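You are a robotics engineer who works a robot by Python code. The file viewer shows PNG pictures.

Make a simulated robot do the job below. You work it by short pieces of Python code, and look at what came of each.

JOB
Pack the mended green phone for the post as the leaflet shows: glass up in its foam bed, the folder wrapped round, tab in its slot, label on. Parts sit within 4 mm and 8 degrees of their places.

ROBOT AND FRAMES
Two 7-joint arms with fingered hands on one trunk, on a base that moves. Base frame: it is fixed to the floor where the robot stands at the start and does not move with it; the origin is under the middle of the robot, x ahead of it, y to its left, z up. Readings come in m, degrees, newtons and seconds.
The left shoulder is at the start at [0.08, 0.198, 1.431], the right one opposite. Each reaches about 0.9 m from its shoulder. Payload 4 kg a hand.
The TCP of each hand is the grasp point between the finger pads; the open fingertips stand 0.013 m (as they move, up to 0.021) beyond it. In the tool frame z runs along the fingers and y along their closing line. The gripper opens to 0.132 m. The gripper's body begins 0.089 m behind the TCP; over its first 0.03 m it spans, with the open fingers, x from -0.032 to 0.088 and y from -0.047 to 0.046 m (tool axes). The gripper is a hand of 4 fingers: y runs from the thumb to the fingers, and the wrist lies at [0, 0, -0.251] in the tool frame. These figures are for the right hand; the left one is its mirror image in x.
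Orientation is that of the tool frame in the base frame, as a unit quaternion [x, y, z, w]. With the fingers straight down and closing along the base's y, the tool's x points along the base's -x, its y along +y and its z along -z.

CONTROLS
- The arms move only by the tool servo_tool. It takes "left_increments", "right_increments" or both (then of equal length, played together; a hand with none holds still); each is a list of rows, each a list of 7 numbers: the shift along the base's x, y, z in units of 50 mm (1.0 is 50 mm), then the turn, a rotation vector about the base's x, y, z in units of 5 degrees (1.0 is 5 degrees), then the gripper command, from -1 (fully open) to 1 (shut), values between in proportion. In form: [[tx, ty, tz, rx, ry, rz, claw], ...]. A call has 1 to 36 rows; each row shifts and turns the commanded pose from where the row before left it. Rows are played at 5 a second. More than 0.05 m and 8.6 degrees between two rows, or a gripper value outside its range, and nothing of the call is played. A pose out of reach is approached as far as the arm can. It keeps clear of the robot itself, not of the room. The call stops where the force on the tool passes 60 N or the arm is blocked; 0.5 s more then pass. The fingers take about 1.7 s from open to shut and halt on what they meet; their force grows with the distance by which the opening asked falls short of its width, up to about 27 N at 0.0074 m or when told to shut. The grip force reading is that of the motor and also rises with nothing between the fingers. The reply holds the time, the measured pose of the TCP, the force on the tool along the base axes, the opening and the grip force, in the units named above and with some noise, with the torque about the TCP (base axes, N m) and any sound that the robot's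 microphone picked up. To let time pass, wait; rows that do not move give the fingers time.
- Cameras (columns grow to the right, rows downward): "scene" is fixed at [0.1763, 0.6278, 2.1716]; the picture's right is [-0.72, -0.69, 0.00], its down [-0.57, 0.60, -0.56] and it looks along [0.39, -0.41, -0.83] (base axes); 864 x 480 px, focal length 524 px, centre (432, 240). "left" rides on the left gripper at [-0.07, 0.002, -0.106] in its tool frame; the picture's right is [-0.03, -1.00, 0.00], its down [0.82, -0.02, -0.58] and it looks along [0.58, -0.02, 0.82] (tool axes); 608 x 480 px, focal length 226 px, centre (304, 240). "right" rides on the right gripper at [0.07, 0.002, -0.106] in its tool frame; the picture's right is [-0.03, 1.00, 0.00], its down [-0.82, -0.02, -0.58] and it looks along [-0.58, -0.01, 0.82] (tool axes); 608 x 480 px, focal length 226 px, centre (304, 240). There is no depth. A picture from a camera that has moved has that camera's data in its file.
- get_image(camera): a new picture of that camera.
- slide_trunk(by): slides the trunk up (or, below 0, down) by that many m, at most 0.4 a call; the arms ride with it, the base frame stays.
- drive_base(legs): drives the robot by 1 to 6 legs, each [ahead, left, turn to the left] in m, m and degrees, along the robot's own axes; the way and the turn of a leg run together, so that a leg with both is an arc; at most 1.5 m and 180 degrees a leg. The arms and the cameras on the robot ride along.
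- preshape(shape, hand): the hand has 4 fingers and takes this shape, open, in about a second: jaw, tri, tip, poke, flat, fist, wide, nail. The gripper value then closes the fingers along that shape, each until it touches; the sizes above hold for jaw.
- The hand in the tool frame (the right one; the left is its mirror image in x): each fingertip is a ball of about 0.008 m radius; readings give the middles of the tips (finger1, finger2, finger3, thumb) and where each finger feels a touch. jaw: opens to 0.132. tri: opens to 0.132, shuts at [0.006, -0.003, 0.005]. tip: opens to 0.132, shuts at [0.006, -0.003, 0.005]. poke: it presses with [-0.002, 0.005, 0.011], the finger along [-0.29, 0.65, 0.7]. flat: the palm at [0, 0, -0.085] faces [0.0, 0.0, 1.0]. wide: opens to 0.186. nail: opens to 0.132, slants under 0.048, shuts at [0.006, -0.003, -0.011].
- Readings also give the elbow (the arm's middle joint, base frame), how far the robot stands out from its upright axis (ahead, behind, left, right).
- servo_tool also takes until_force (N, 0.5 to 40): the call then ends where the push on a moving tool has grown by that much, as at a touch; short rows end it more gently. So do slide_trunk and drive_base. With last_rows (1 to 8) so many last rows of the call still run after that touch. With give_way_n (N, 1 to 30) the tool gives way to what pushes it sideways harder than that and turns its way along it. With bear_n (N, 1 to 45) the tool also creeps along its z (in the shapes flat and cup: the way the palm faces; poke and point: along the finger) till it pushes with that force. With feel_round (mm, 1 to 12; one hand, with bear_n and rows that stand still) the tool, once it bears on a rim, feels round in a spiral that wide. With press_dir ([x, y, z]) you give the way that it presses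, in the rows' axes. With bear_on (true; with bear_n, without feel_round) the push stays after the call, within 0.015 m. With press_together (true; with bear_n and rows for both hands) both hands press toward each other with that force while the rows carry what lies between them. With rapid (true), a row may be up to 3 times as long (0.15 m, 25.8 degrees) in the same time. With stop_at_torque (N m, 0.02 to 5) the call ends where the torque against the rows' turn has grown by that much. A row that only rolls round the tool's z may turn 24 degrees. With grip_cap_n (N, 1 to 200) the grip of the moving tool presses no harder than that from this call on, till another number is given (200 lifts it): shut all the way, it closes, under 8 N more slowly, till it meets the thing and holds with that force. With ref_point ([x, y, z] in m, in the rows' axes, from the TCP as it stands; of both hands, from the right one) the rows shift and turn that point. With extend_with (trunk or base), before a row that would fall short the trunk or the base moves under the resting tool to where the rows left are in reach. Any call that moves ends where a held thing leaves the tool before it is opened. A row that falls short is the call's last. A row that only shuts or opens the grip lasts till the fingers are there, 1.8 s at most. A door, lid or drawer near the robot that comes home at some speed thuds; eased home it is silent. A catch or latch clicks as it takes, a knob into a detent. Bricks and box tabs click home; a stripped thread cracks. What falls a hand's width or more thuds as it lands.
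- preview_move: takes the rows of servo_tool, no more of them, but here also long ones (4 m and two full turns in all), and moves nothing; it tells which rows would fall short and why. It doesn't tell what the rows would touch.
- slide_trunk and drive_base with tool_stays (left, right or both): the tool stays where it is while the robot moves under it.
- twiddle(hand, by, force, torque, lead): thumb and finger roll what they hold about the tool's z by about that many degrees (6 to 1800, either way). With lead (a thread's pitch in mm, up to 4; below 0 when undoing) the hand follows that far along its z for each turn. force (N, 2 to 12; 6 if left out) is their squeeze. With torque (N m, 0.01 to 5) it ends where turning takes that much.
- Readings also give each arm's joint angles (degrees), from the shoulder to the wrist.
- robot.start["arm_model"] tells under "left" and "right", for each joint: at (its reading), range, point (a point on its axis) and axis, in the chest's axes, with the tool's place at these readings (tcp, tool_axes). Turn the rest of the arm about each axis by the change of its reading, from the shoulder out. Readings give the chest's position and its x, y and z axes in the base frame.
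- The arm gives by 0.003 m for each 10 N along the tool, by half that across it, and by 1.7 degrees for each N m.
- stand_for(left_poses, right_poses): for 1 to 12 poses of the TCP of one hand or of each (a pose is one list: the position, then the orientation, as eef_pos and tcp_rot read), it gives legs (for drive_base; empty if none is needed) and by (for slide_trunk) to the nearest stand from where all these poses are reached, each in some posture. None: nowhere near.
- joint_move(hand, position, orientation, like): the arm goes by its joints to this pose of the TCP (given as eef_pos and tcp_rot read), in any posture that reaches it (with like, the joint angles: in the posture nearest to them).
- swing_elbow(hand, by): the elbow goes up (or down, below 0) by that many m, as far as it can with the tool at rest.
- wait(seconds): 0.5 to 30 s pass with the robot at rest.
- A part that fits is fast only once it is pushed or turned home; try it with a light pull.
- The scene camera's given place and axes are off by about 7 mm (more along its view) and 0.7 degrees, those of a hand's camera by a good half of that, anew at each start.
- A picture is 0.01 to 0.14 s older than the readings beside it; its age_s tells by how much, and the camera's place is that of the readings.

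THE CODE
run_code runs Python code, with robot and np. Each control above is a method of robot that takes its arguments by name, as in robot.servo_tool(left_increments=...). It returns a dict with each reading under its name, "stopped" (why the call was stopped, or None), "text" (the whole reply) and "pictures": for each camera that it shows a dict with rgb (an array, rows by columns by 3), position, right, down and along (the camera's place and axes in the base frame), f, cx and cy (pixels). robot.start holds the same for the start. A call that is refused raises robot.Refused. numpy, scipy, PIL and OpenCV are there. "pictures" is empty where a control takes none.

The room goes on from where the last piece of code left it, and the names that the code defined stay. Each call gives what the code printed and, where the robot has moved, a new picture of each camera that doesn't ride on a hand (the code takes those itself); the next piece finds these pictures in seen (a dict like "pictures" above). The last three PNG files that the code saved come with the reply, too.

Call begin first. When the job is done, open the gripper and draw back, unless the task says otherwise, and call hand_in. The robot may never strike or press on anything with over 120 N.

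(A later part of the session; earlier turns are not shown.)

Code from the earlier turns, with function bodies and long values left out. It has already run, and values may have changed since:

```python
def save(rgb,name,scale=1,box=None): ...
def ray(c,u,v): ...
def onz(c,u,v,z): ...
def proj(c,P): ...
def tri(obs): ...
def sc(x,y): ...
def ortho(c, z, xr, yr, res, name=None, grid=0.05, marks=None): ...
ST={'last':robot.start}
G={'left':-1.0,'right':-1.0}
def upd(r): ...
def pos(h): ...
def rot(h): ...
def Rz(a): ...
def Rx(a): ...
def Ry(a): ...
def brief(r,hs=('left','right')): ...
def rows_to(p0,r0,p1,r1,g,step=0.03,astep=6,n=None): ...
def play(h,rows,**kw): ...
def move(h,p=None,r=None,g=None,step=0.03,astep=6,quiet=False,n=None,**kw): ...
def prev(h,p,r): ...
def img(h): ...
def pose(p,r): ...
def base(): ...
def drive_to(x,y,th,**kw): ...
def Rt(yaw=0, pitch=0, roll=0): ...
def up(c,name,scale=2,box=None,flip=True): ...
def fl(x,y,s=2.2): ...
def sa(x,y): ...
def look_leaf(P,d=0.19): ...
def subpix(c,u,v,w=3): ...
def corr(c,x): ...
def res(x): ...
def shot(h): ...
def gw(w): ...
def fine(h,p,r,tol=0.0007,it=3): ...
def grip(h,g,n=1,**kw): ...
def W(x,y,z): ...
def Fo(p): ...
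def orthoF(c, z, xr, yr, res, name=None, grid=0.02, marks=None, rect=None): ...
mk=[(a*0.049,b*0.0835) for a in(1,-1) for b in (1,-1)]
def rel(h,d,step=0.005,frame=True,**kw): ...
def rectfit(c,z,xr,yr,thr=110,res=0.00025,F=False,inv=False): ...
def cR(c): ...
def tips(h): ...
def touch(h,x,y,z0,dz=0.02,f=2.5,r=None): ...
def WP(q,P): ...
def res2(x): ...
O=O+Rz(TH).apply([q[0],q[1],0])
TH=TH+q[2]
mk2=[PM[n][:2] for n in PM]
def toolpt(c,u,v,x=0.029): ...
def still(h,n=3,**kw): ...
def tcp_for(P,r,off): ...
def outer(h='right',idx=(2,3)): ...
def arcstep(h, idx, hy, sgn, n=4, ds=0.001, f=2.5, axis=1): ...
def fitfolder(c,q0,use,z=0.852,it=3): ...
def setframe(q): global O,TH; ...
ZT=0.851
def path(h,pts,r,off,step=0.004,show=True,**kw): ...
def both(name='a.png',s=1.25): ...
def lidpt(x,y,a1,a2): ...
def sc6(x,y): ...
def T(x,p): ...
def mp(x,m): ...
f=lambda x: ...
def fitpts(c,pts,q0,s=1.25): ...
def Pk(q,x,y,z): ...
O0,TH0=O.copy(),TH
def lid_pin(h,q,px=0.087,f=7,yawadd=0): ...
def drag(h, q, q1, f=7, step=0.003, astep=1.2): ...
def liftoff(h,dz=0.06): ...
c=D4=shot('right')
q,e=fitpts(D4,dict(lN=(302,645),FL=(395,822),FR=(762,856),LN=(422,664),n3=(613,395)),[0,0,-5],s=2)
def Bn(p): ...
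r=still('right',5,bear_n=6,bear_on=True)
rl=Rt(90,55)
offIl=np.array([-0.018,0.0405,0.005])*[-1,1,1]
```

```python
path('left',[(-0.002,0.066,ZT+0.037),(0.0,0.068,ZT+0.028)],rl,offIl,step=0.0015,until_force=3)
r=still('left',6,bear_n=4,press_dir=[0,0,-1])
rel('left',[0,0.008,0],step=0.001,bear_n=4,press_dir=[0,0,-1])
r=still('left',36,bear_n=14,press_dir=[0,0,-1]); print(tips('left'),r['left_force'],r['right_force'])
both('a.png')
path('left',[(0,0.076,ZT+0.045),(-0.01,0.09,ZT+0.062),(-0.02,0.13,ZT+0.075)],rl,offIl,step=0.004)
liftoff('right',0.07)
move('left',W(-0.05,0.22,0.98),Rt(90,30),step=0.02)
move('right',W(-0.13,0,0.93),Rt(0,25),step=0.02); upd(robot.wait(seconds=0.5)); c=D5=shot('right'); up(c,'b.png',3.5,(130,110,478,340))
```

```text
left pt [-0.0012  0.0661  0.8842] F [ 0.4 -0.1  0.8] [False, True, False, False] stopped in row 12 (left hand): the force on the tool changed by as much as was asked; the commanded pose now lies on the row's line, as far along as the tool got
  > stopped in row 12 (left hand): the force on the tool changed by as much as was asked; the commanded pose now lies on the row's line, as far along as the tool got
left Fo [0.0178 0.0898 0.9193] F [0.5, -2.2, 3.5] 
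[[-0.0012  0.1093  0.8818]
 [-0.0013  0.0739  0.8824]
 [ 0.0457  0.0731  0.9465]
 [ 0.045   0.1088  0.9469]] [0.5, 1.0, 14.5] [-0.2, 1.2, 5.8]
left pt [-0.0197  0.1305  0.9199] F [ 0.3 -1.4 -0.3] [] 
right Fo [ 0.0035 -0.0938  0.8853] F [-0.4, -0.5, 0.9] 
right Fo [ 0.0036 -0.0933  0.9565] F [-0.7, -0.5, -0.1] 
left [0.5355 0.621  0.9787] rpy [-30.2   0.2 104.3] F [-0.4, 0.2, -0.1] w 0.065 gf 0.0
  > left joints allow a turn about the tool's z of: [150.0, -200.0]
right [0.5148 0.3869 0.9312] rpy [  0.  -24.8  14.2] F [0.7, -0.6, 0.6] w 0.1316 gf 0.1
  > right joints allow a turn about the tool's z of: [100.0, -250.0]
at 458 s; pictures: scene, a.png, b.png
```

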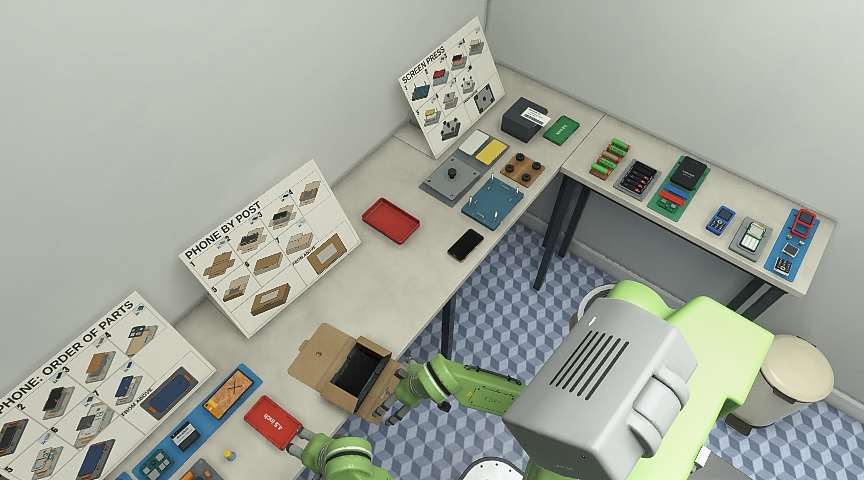

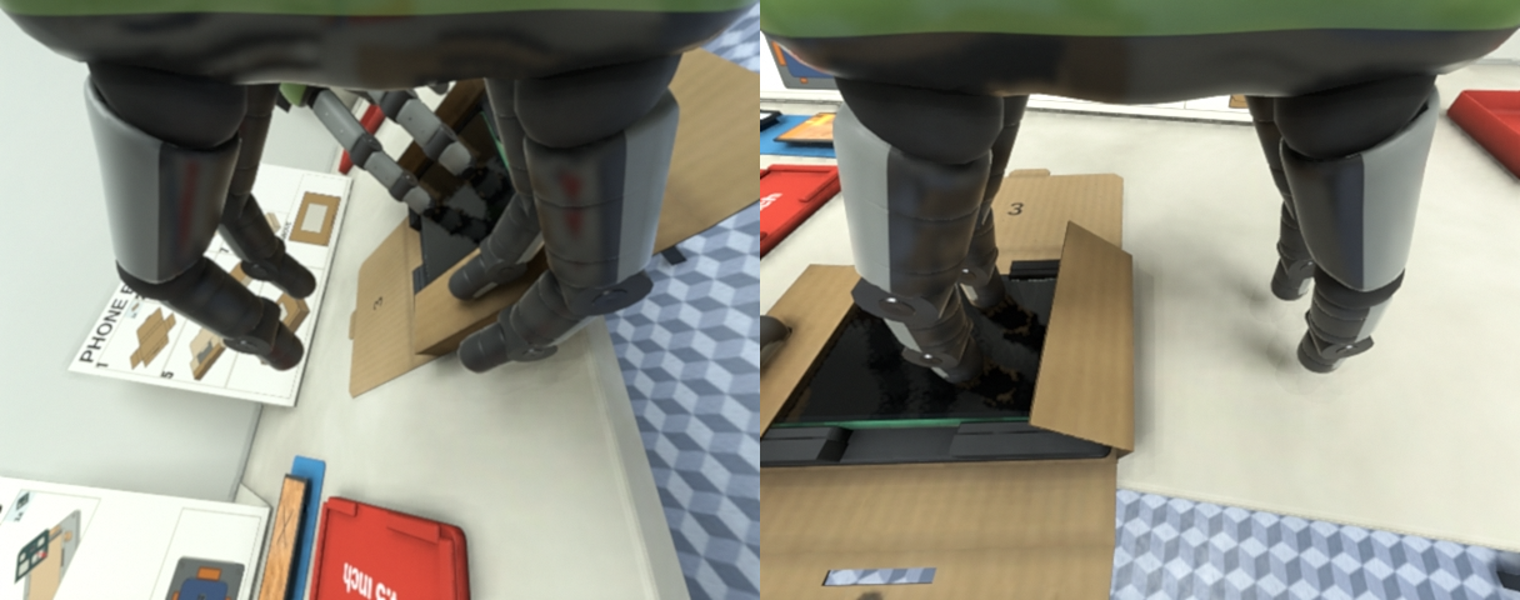

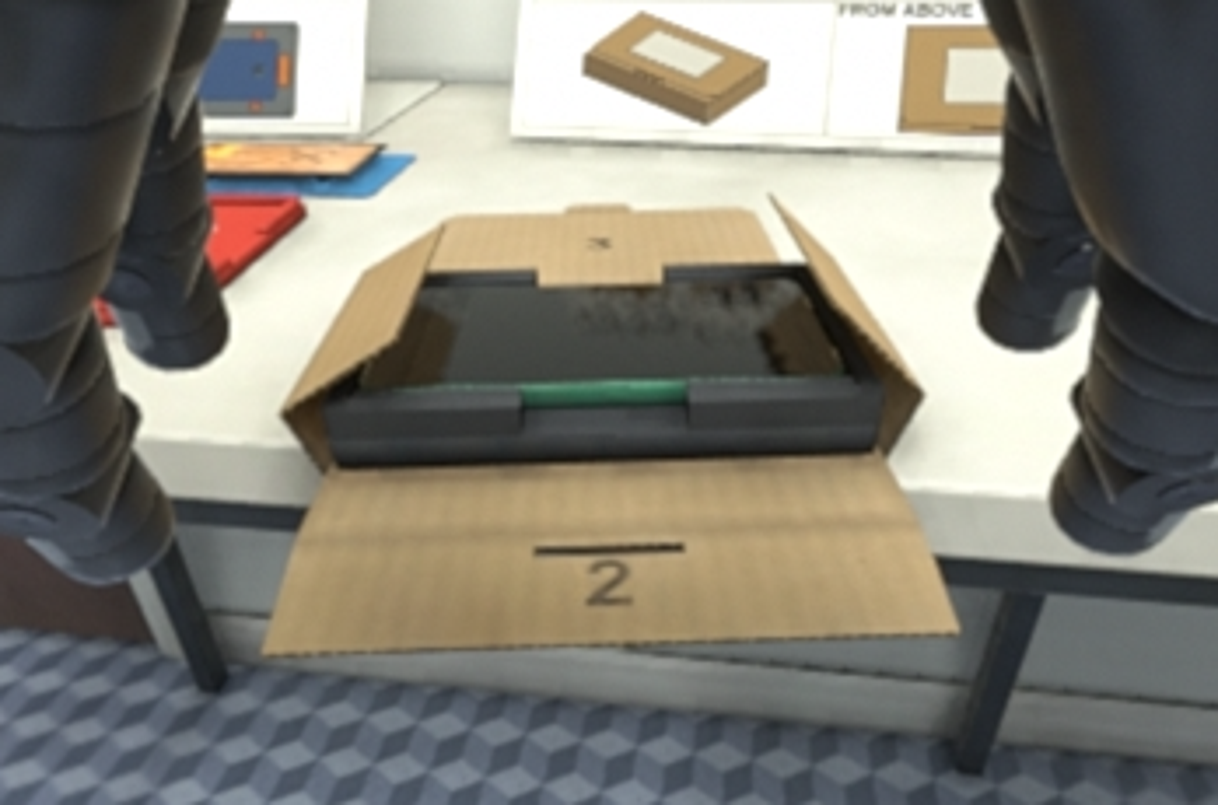

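```python
def onx(c,u,v,x,axis=0):
    o,d=ray(c,u,v); o=Fo(o); d=Rz(-TH).apply(d); return o+d*(x-o[axis])/d[axis]
cc=lambda x,y:(478-x/3.5,340-y/3.5)
for nm,pts in dict(L=[((327,470),-0.049),((283,412),-0.049),((397,338),-0.0445),((443,222),0.0445)],R=[((886,455),-0.049),((923,397),-0.049),((868,335),-0.0445),((771,193),0.0445)]).items():
    P=np.array([onx(D5,*cc(*p),x) for p,x in pts]); print(nm,P)
    a=lambda d:np.degrees(np.arctan2(d[2],d[1]*(1 if nm=='L' else -1)))
    print('wall',a(P[1]-P[0]),np.linalg.norm((P[1]-P[0])[1:]),'top',a(P[2]-P[1]),a(P[3]-P[1]))
```

```text
L [[-0.049   0.0818  0.8525]
 [-0.049   0.0901  0.8735]
 [-0.0445  0.056   0.8939]
 [ 0.0445  0.0573  0.8937]]
wall 68.42551261405407 0.022571071992202478 top 149.1353781554712 148.35744186959664
R [[-0.049  -0.0842  0.8524]
 [-0.049  -0.0915  0.8728]
 [-0.0445 -0.0744  0.8911]
 [ 0.0445 -0.0645  0.9021]]
wall 70.35421366595223 0.021749131439227253 top 133.20958561343127 132.78618220210217
at 458 s; pictures: none, as the robot has not moved
```

```python
move('right',W(-0.04,0,0.97),Rt(0,0),step=0.02,quiet=True)
r=upd(robot.preshape(shape='wide',hand='right')); G['right']=-1
move('right',W(0.003,-0.0005,0.91),Rt(0,0),step=0.015,quiet=True)
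fine('right',W(0.003,-0.0005,0.875),Rt(0,0),it=2)
move('right',W(0.003,-0.0005,0.8535),Rt(0,0),step=0.003,until_force=4); print(tips('right'))
r=grip('right',1-2*0.160/0.186,5,grip_cap_n=10); print(tips('right'),r.get('right_touch'))
c=shot('right'); up(c,'a.png',1.6)
r=grip('right',1-2*0.150/0.186,25,grip_cap_n=22); print(tips('right'),r.get('right_touch'))
r=grip('right',-1,3)
rel('right',[0,0,0.07],step=0.008)
move('right',W(-0.13,0,0.93),Rt(0,25),step=0.02); upd(robot.wait(seconds=0.5)); c=D6=shot('right'); up(c,'b.png',3.5,(130,110,478,340))
```

```text
right [0.6445 0.4187 0.8741] rpy [ 0.1  0.2 15.1] F [0.0, -0.3, 0.2] w 0.1851 gf 0.0
  > right joints allow a turn about the tool's z of: [110.0, -230.0]
right [0.6449 0.4193 0.8551] rpy [ 0.5  0.1 14.5] F [-0.3, 0.6, 0.7] w 0.1855 gf 0.2
  > right joints allow a turn about the tool's z of: [110.0, -240.0]
[[-0.0145  0.1013  0.8691]
 [ 0.0208  0.1015  0.8681]
 [ 0.0208 -0.1045  0.8671]
 [-0.0143 -0.1023  0.8683]]
right [0.6445 0.4205 0.8567] rpy [ 0.4  0.2 14.5] F [-1.0, 0.0, 0.4] w 0.1756 gf 7.0
STOPPED: stopped in row 3 (right hand): the held thing left the tool; the commanded pose is now the measured one
  > right joints allow a turn about the tool's z of: [110.0, -240.0]
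  > stopped in row 3 (right hand): the held thing left the tool; the commanded pose is now the measured one
[[-0.015   0.0928  0.8632]
 [ 0.0213  0.0921  0.8638]
 [ 0.0205 -0.0959  0.863 ]
 [-0.0146 -0.0914  0.8646]] [[0.0178, 0.0819, -0.018], [-0.0178, 0.0819, -0.0176], [-0.0176, -0.0834, -0.019], [0.0183, -0.0831, -0.0196]]
right [0.6451 0.4202 0.857 ] rpy [ 0.5 -0.1 14.5] F [-1.0, -0.8, 2.5] w 0.1674 gf 22.0
  > right joints allow a turn about the tool's z of: [110.0, -240.0]
[[-0.014   0.09    0.8627]
 [ 0.0215  0.0894  0.8626]
 [ 0.0214 -0.0919  0.8622]
 [-0.0142 -0.0889  0.8621]] [[0.0183, 0.0821, -0.0173], [-0.0177, 0.0822, -0.0167], [-0.0177, -0.0824, -0.0182], [0.0183, -0.0827, -0.0161]]
right [0.6454 0.4203 0.8574] rpy [-0.  -0.1 14.4] F [-0.2, -0.5, 2.8] w 0.1849 gf 0.0
  > right joints allow a turn about the tool's z of: [110.0, -240.0]
right Fo [ 0.0044 -0.001   0.9262] F [-0.7, -0.7, -0.6] 
right [0.5145 0.3865 0.9292] rpy [ -0.1 -24.6  14.6] F [0.3, -0.2, 0.0] w 0.1848 gf 0.0
  > right joints allow a turn about the tool's z of: [100.0, -250.0]
at 479 s; pictures: scene, a.png, b.png
```

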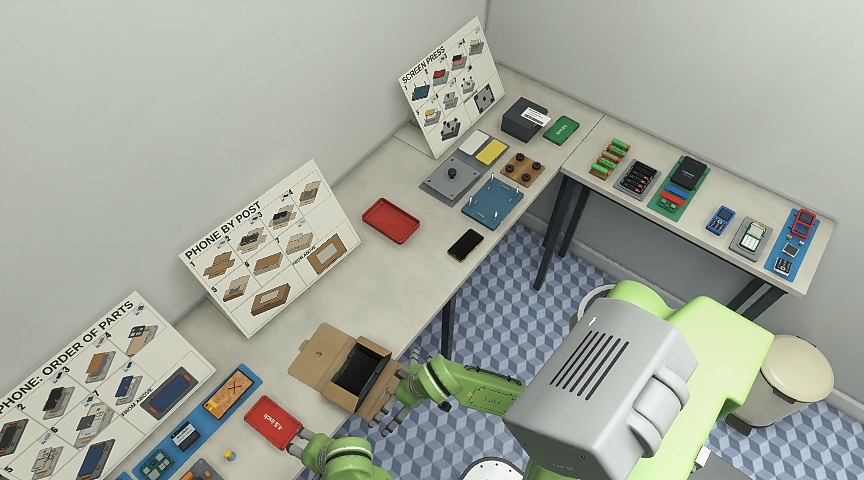

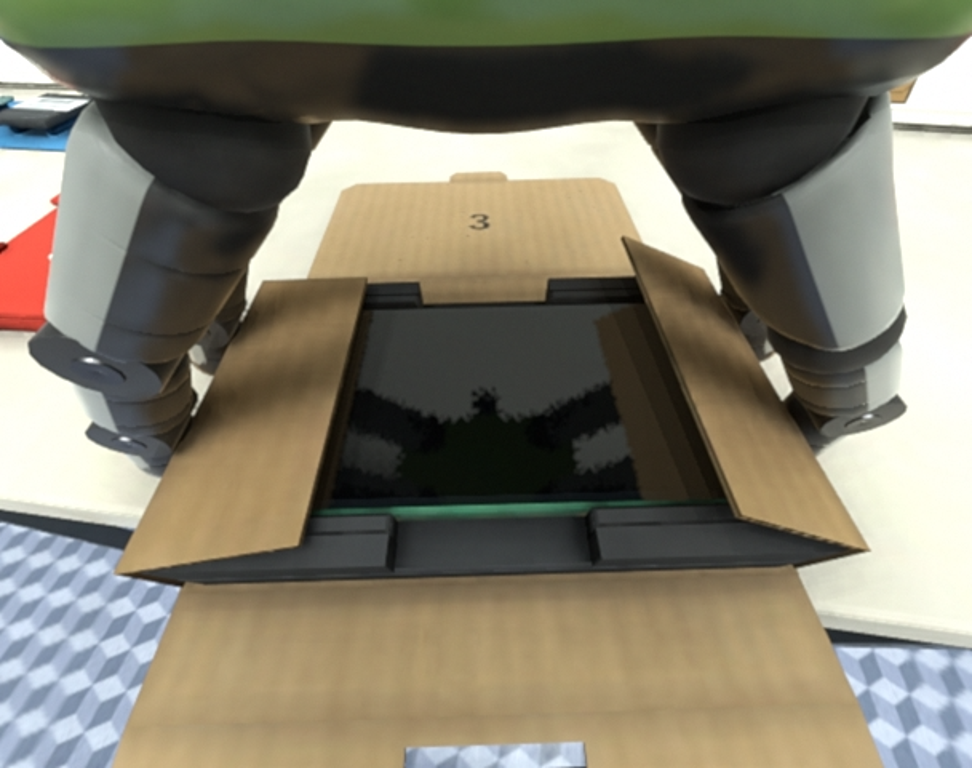

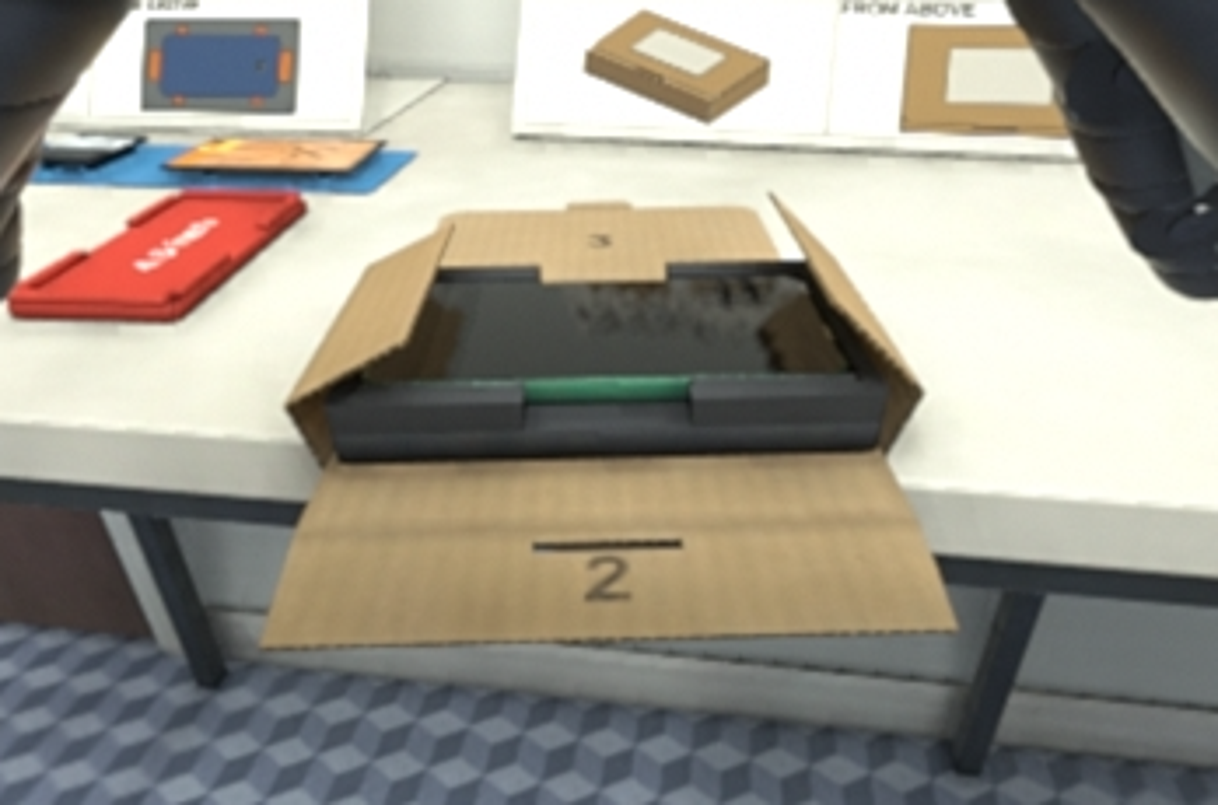

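```python
move('right',W(0.0,0,0.96),Rt(0,0),step=0.02,quiet=True)
move('right',W(0.021,0,0.95),Rt(180,0),step=0.02,astep=8)
G['right']=1-2*0.172/0.186; still('right',2)
fine('right',W(0.021,0,0.8915),Rt(180,0),it=2)
print(tips('right'))
rows=[[0]*6+[1-2*w/0.186] for w in np.linspace(0.168,0.128,11) for k in range(1)]
G['right']=rows[-1][-1]; r=play('right',rows+[rows[-1]]*2,grip_cap_n=15); brief(r,('right',)); print(tips('right'),r.get('right_touch'))
r=still('right',10,bear_n=9,bear_on=True); brief(r,('right',)); print(tips('right'),r.get('right_touch'))
c=shot('right'); up(c,'a.png',2)
```

```text
right [0.6619 0.4257 0.9501] rpy [  -0.2   -0.4 -165.7] F [-1.2, -0.1, 0.1] w 0.1848 gf 0.2
  > right joints allow a turn about the tool's z of: [310.0, -50.0]
right [0.6622 0.4245 0.8917] rpy [   0.3    0.2 -165.4] F [-0.4, 1.2, -0.7] w 0.172 gf 0.1
  > right joints allow a turn about the tool's z of: [290.0, -60.0]
[[ 0.0399 -0.0955  0.9001]
 [ 0.0032 -0.096   0.8998]
 [ 0.0031  0.0917  0.8987]
 [ 0.039   0.093   0.8997]]
right [0.6622 0.4244 0.8926] rpy [   0.2    0.1 -165.4] F [-0.5, 0.6, -0.2] w 0.1313 gf 0.0
STOPPED: stopped in row 12 (right hand): the held thing left the tool; the commanded pose is now the measured one
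  > right joints allow a turn about the tool's z of: [290.0, -60.0]
  > stopped in row 12 (right hand): the held thing left the tool; the commanded pose is now the measured one
[[ 0.0385 -0.0786  0.8893]
 [ 0.0038 -0.0738  0.8877]
 [ 0.0033  0.0759  0.8891]
 [ 0.0391  0.0706  0.8876]] [None, [-0.0175, 0.0697, 0.0104], None, None]
right [0.6626 0.4247 0.8857] rpy [  -0.1    0.4 -165.5] F [-1.2, -1.5, 9.9] w 0.1286 gf 0.0
  > right joints allow a turn about the tool's z of: [290.0, -60.0]
[[ 0.0395 -0.0728  0.8809]
 [ 0.0033 -0.0738  0.881 ]
 [ 0.003   0.0713  0.8801]
 [ 0.0392  0.0716  0.8811]] [[0.0187, 0.0728, 0.0117], [-0.0202, 0.0762, 0.0119], [-0.0176, -0.0722, 0.0116], [0.0171, -0.0741, 0.0116]]
at 496 s; pictures: scene, a.png
```

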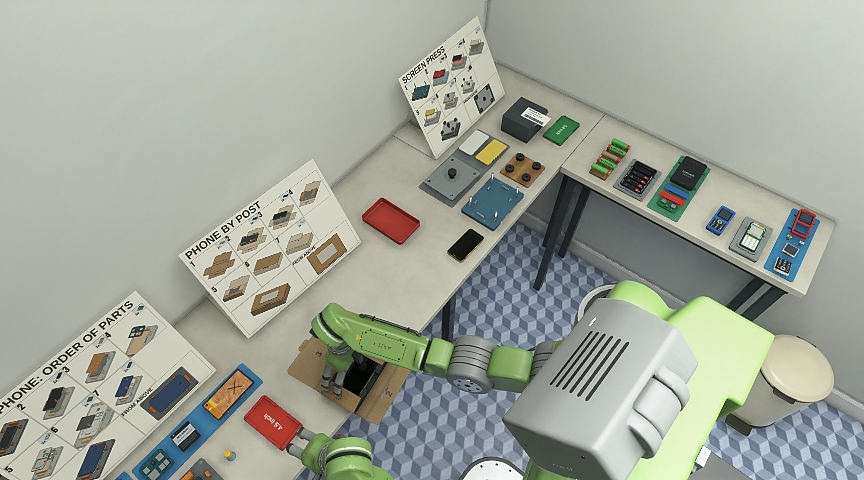

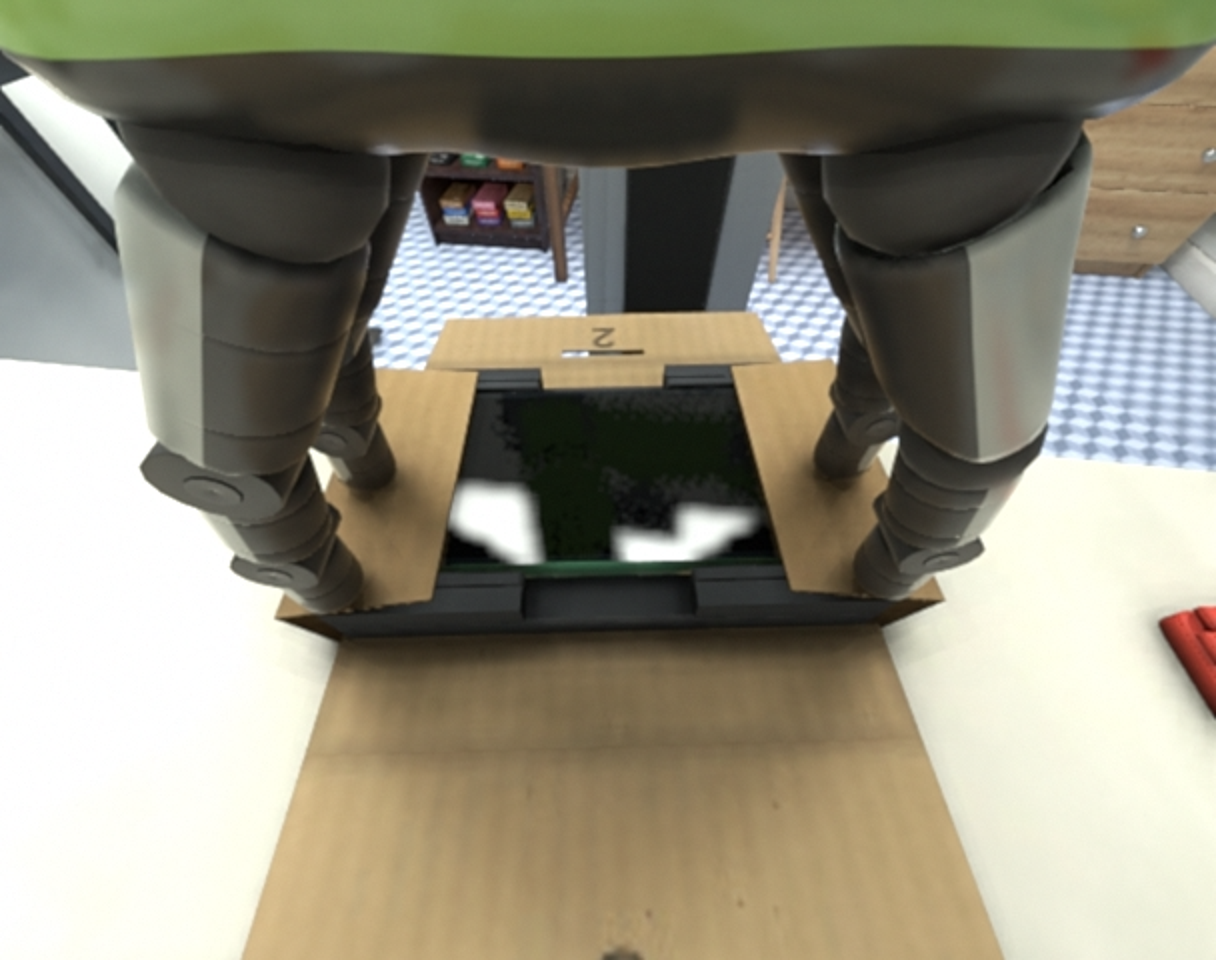

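```python
f2=lambda x,y:(608-x/2,480-y/2)
for p in [(340,640),(276,617),(882,626),(944,601)]: print(onx(c,*f2(*p),0.049))
for p in [(432,600),(792,591)]: print(onx(c,*f2(*p),0.0445))
G['right']=1-2*0.116/0.186
r=still('right',6,bear_n=9,bear_on=True,grip_cap_n=10); brief(r,('right',)); print(tips('right'),r.get('right_touch'))
c=shot('right'); up(c,'a.png',2)
```

```text
[ 0.049  -0.0822  0.8552]
[ 0.049  -0.0881  0.8769]
[0.049  0.0813 0.8554]
[0.049  0.0873 0.8765]
[ 0.0445 -0.0496  0.8744]
[0.0445 0.0485 0.8746]
right [0.6641 0.428  0.8912] rpy [   0.     0.1 -165.4] F [0.3, -0.4, 1.5] w 0.1155 gf 0.0
STOPPED: stopped in row 6 (right hand): the held thing left the tool; the commanded pose is now the measured one
  > right joints allow a turn about the tool's z of: [290.0, -60.0]
  > stopped in row 6 (right hand): the held thing left the tool; the commanded pose is now the measured one
[[ 0.0422 -0.0689  0.8871]
 [ 0.007  -0.0655  0.8873]
 [ 0.0062  0.0725  0.8866]
 [ 0.0423  0.0681  0.8863]] [None, None, None, [0.0174, -0.0645, 0.0127]]
at 498 s; pictures: scene, a.png
```

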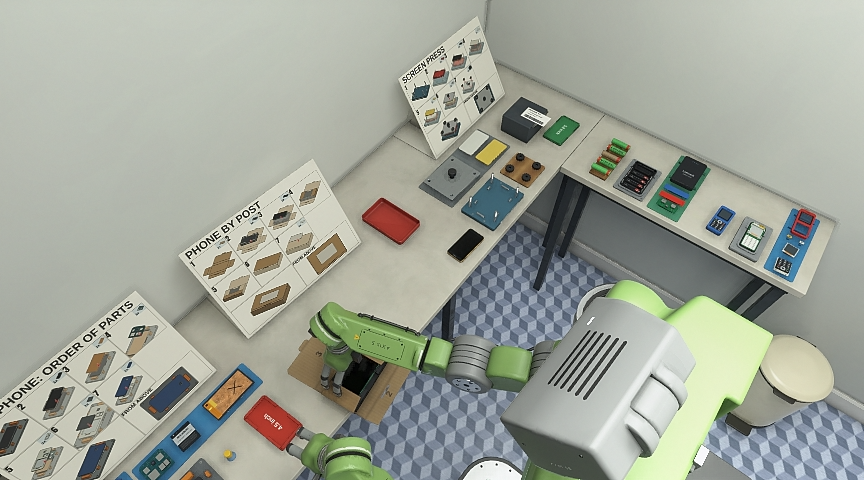

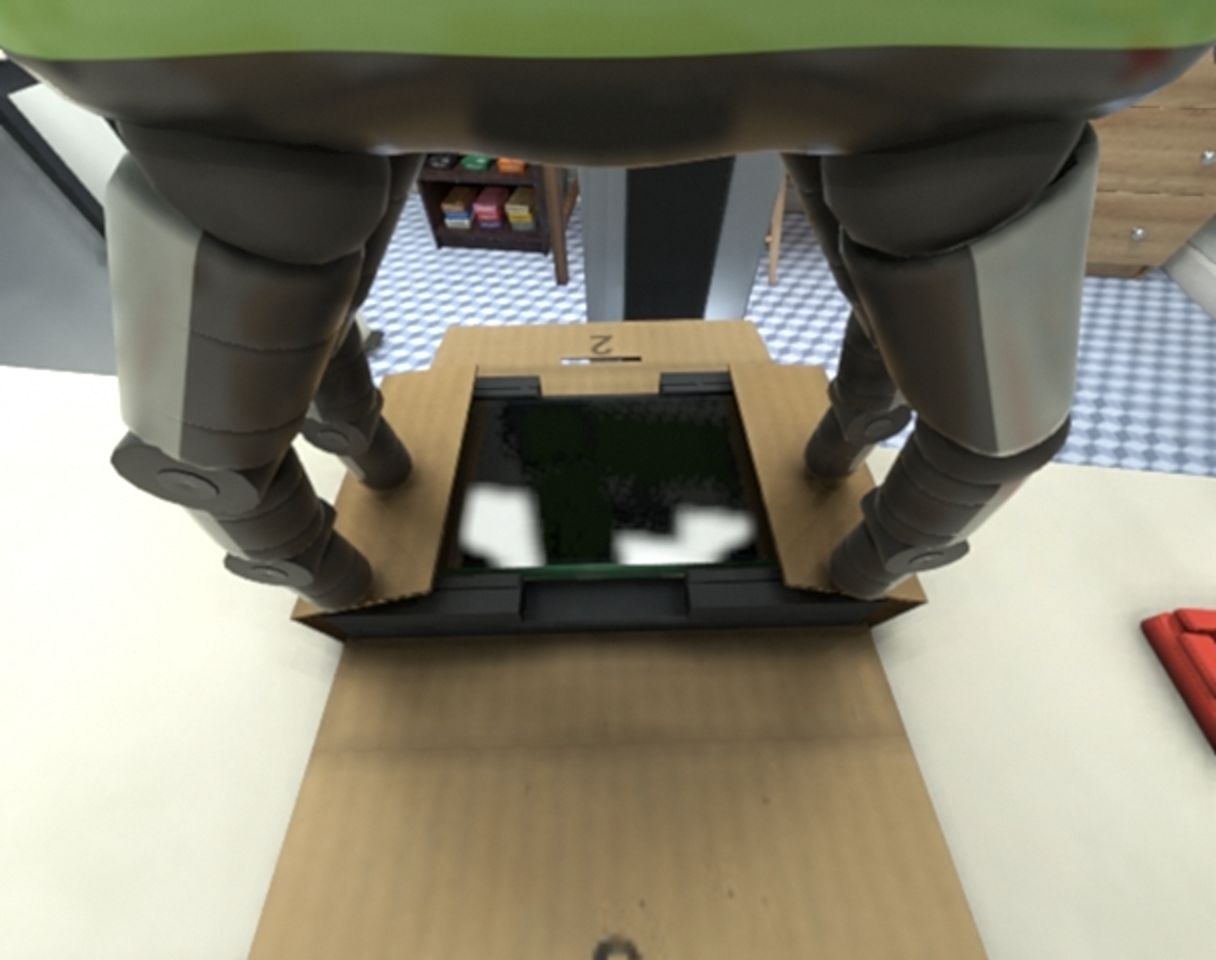

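```python
rel('right',[-0.002,-0.002,0],step=0.001)
r=still('right',10,bear_n=9,bear_on=True); brief(r,('right',)); print(tips('right'),r.get('right_touch'))
c=shot('right'); up(c,'a.png',2)
orthoF(c,0.852,(-0.13,0.12),(-0.13,0.13),0.00025,'b.png',marks=mk2);
```

```text
right Fo [ 0.0215 -0.0016  0.8915] F [0.8, 0.7, 0.3] 
right [0.6639 0.4246 0.8875] rpy [   0.     0.1 -165.4] F [-1.9, -0.5, 9.1] w 0.116 gf 0.1
  > right joints allow a turn about the tool's z of: [290.0, -60.0]
[[ 0.0409 -0.0673  0.883 ]
 [ 0.0047 -0.0676  0.8823]
 [ 0.005   0.0657  0.8818]
 [ 0.0417  0.0642  0.8828]] [[0.0171, 0.071, 0.0127], [-0.0207, 0.071, 0.0119], [-0.0194, -0.0722, 0.0119], [0.0163, -0.0691, 0.0129]]
at 502 s; pictures: scene, a.png, b.png
```

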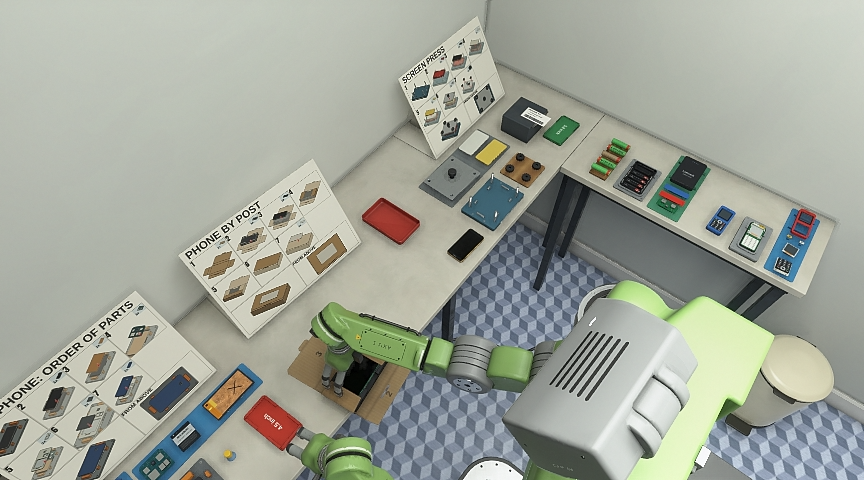

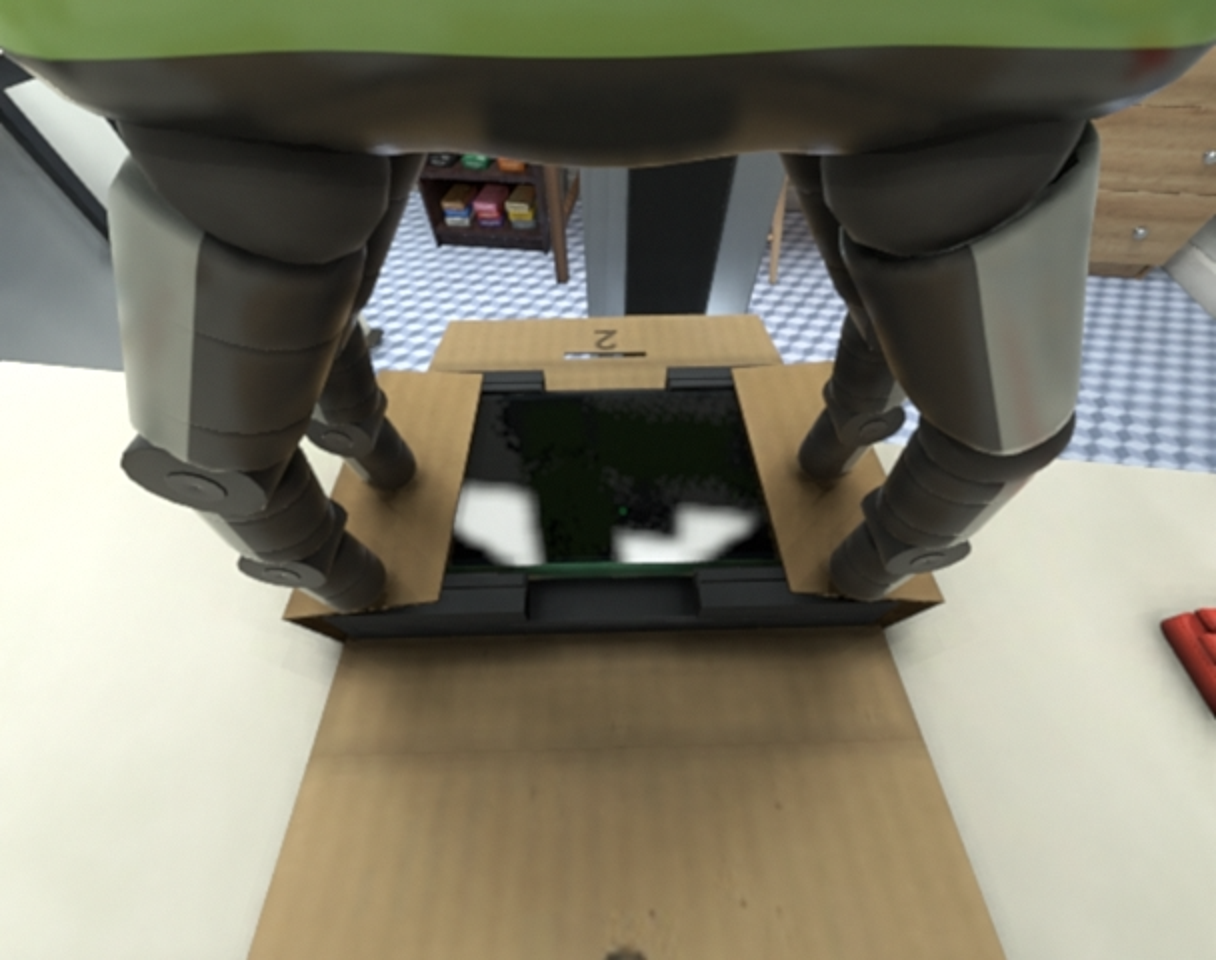

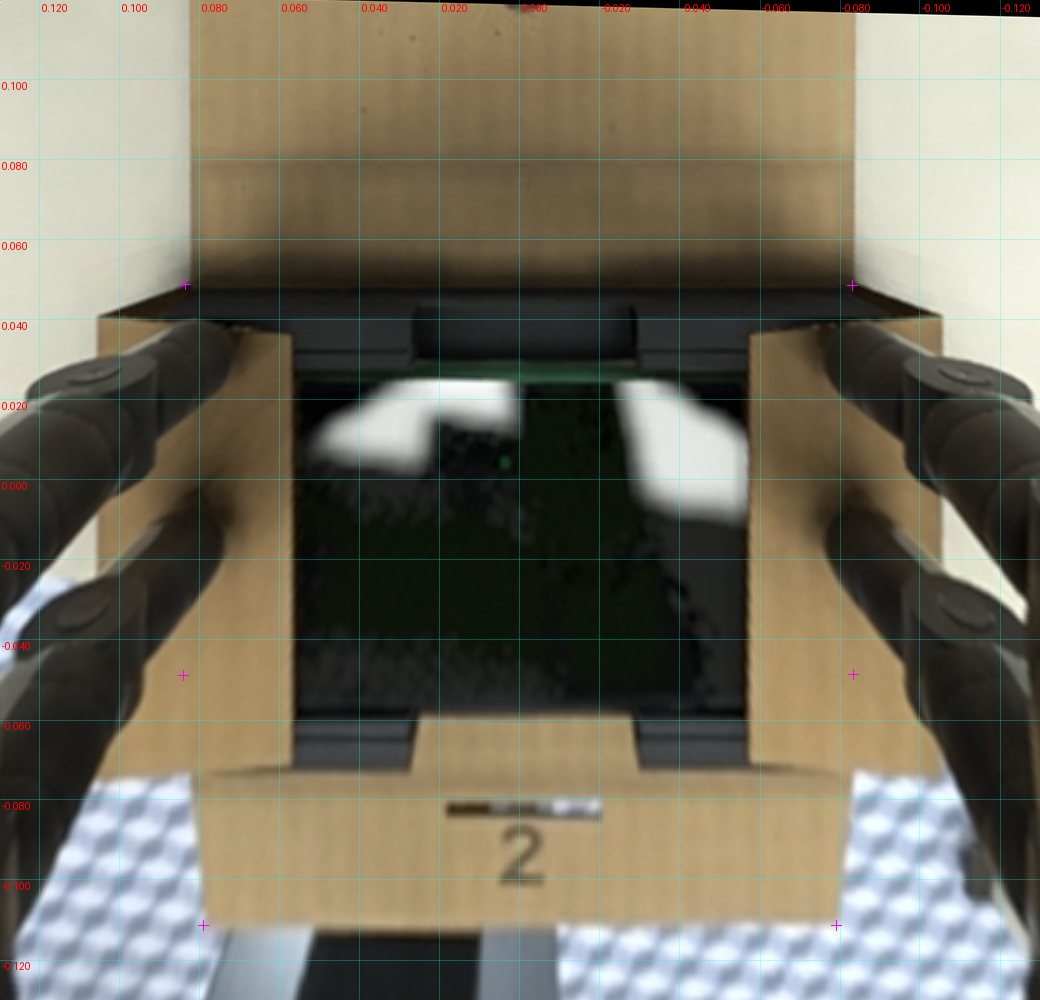

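```python
G['left']=gw(0.05)
rl=Rt(90,57); offM=np.array([0,0.033,0.005])
move('left',W(-0.12,0.2,0.95),Rt(90,50),step=0.02)
x=prev('left',tcp_for(W(-0.14,0,0.835),rl,offM),rl)
move('left',tcp_for(W(-0.145,0.13,0.86),rl,offM),rl,step=0.02)
move('left',tcp_for(W(-0.145,0.0,0.833),rl,offM),rl,step=0.012); print(tips('left'),ST['last']['left_joint angles'])
both('a.png')
```

```text
left [0.4751 0.5845 0.9488] rpy [-50.   -0.  104.4] F [-0.2, 0.2, -0.2] w 0.0501 gf 0.1
  > left joints allow a turn about the tool's z of: [200.0, -150.0]
every row is in reach
left fingertips at the last pose, as now bent (base frame): [[0.502, 0.4, 0.836], [0.511, 0.366, 0.836], [0.546, 0.375, 0.891], [0.536, 0.41, 0.891]]
left [0.4824 0.5105 0.8906] rpy [-57.    0.1 104.6] F [-0.4, -0.8, -0.5] w 0.0501 gf 0.1
  > left joints allow a turn about the tool's z of: [230.0, -120.0]
left [0.5133 0.388  0.8645] rpy [-57.   -0.1 104.7] F [0.8, -0.7, -0.2] w 0.0501 gf 0.1
  > left joints allow a turn about the tool's z of: [230.0, -120.0]
[[-0.1463  0.0188  0.8338]
 [-0.1458 -0.0166  0.8343]
 [-0.1092 -0.0165  0.8901]
 [-0.1106  0.0195  0.8893]] [-65.6, -14.7, 11.2, 94.2, 96.0, 93.4, 53.2]
at 507 s; pictures: scene, a.png
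```

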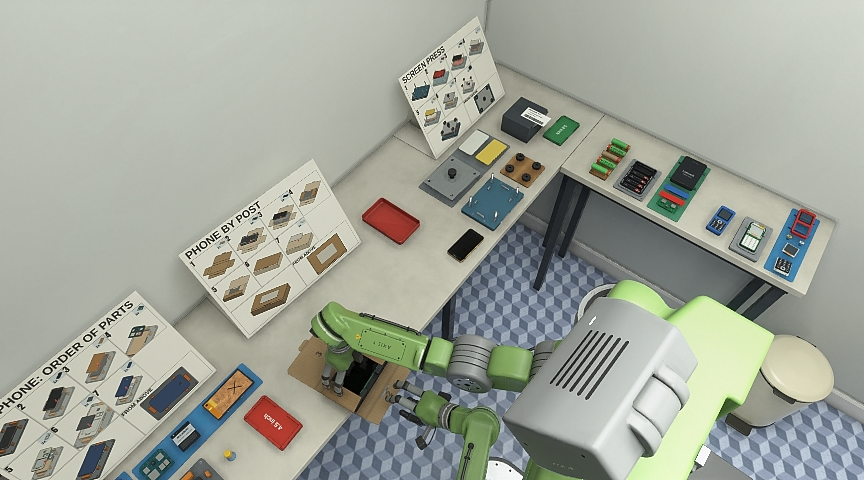

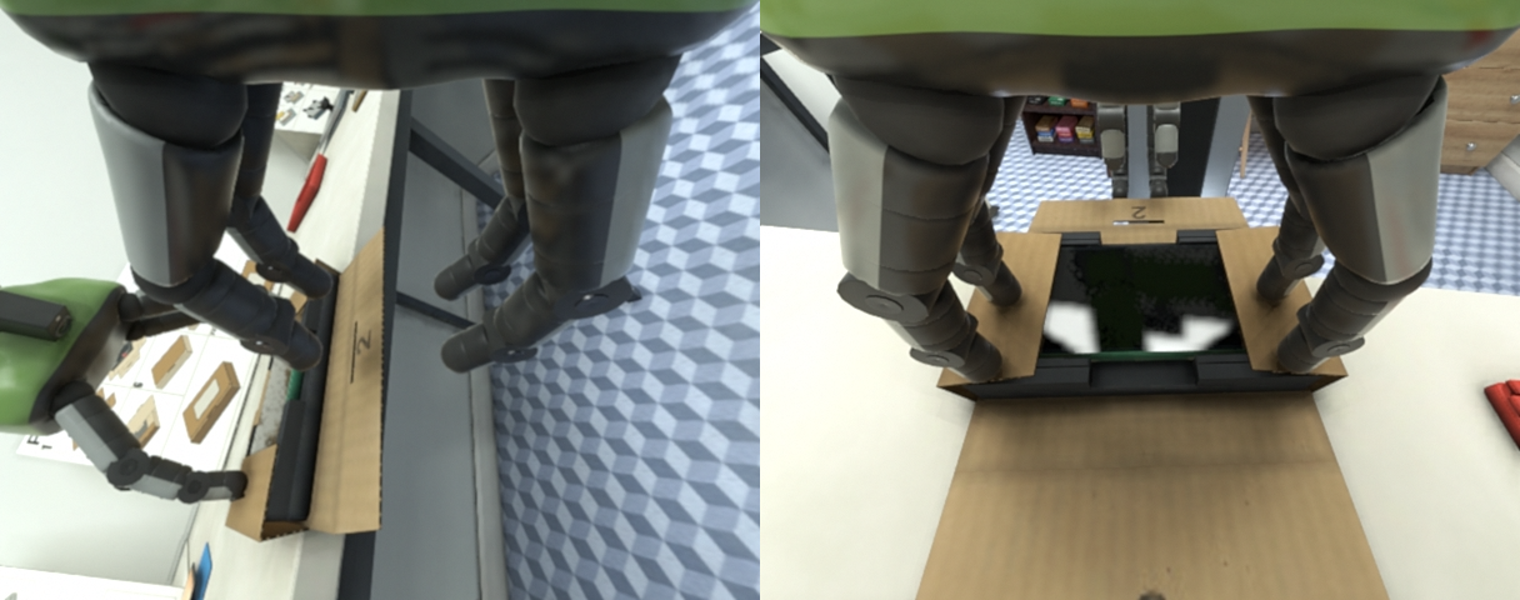

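```python
path('left',[(-0.097,0,0.834)],rl,offM,step=0.005,until_force=3)
path('left',[(-0.097,0,ZT-0.005),(-0.0937,0,ZT+0.0165),(-0.088,0,ZT+0.027),(-0.0794,0,ZT+0.0367),(-0.069,0,ZT+0.043),(-0.057,0,ZT+0.047)],rl,offM,step=0.003,until_force=5)
both('a.png')
path('left',[(-0.0454,0,ZT+0.049),(-0.035,0,ZT+0.045),(-0.029,0,ZT+0.040)],rl,offM,step=0.002,until_force=5)
print(ST['last']['right_force'])
both('b.png')
```

```text
left pt [-0.0954 -0.0009  0.8323] F [-0.5 -0.8 -0.8] [] 
left pt [-0.087   0.001   0.8797] F [-0.6  0.1 -0.6] [True, True, False, False] 
  > left hand out of reach, approached as far as the arm can: row 31 (row 31: the arm would meet the other arm; short by 0.003 m and 0.0 degrees)
left pt [-0.0681  0.0009  0.8718] F [-2.1 -0.7 -0.3] [True, True, False, False] 
[0.7, 0.8, 9.3]
at 524 s; pictures: scene, a.png, b.png
```

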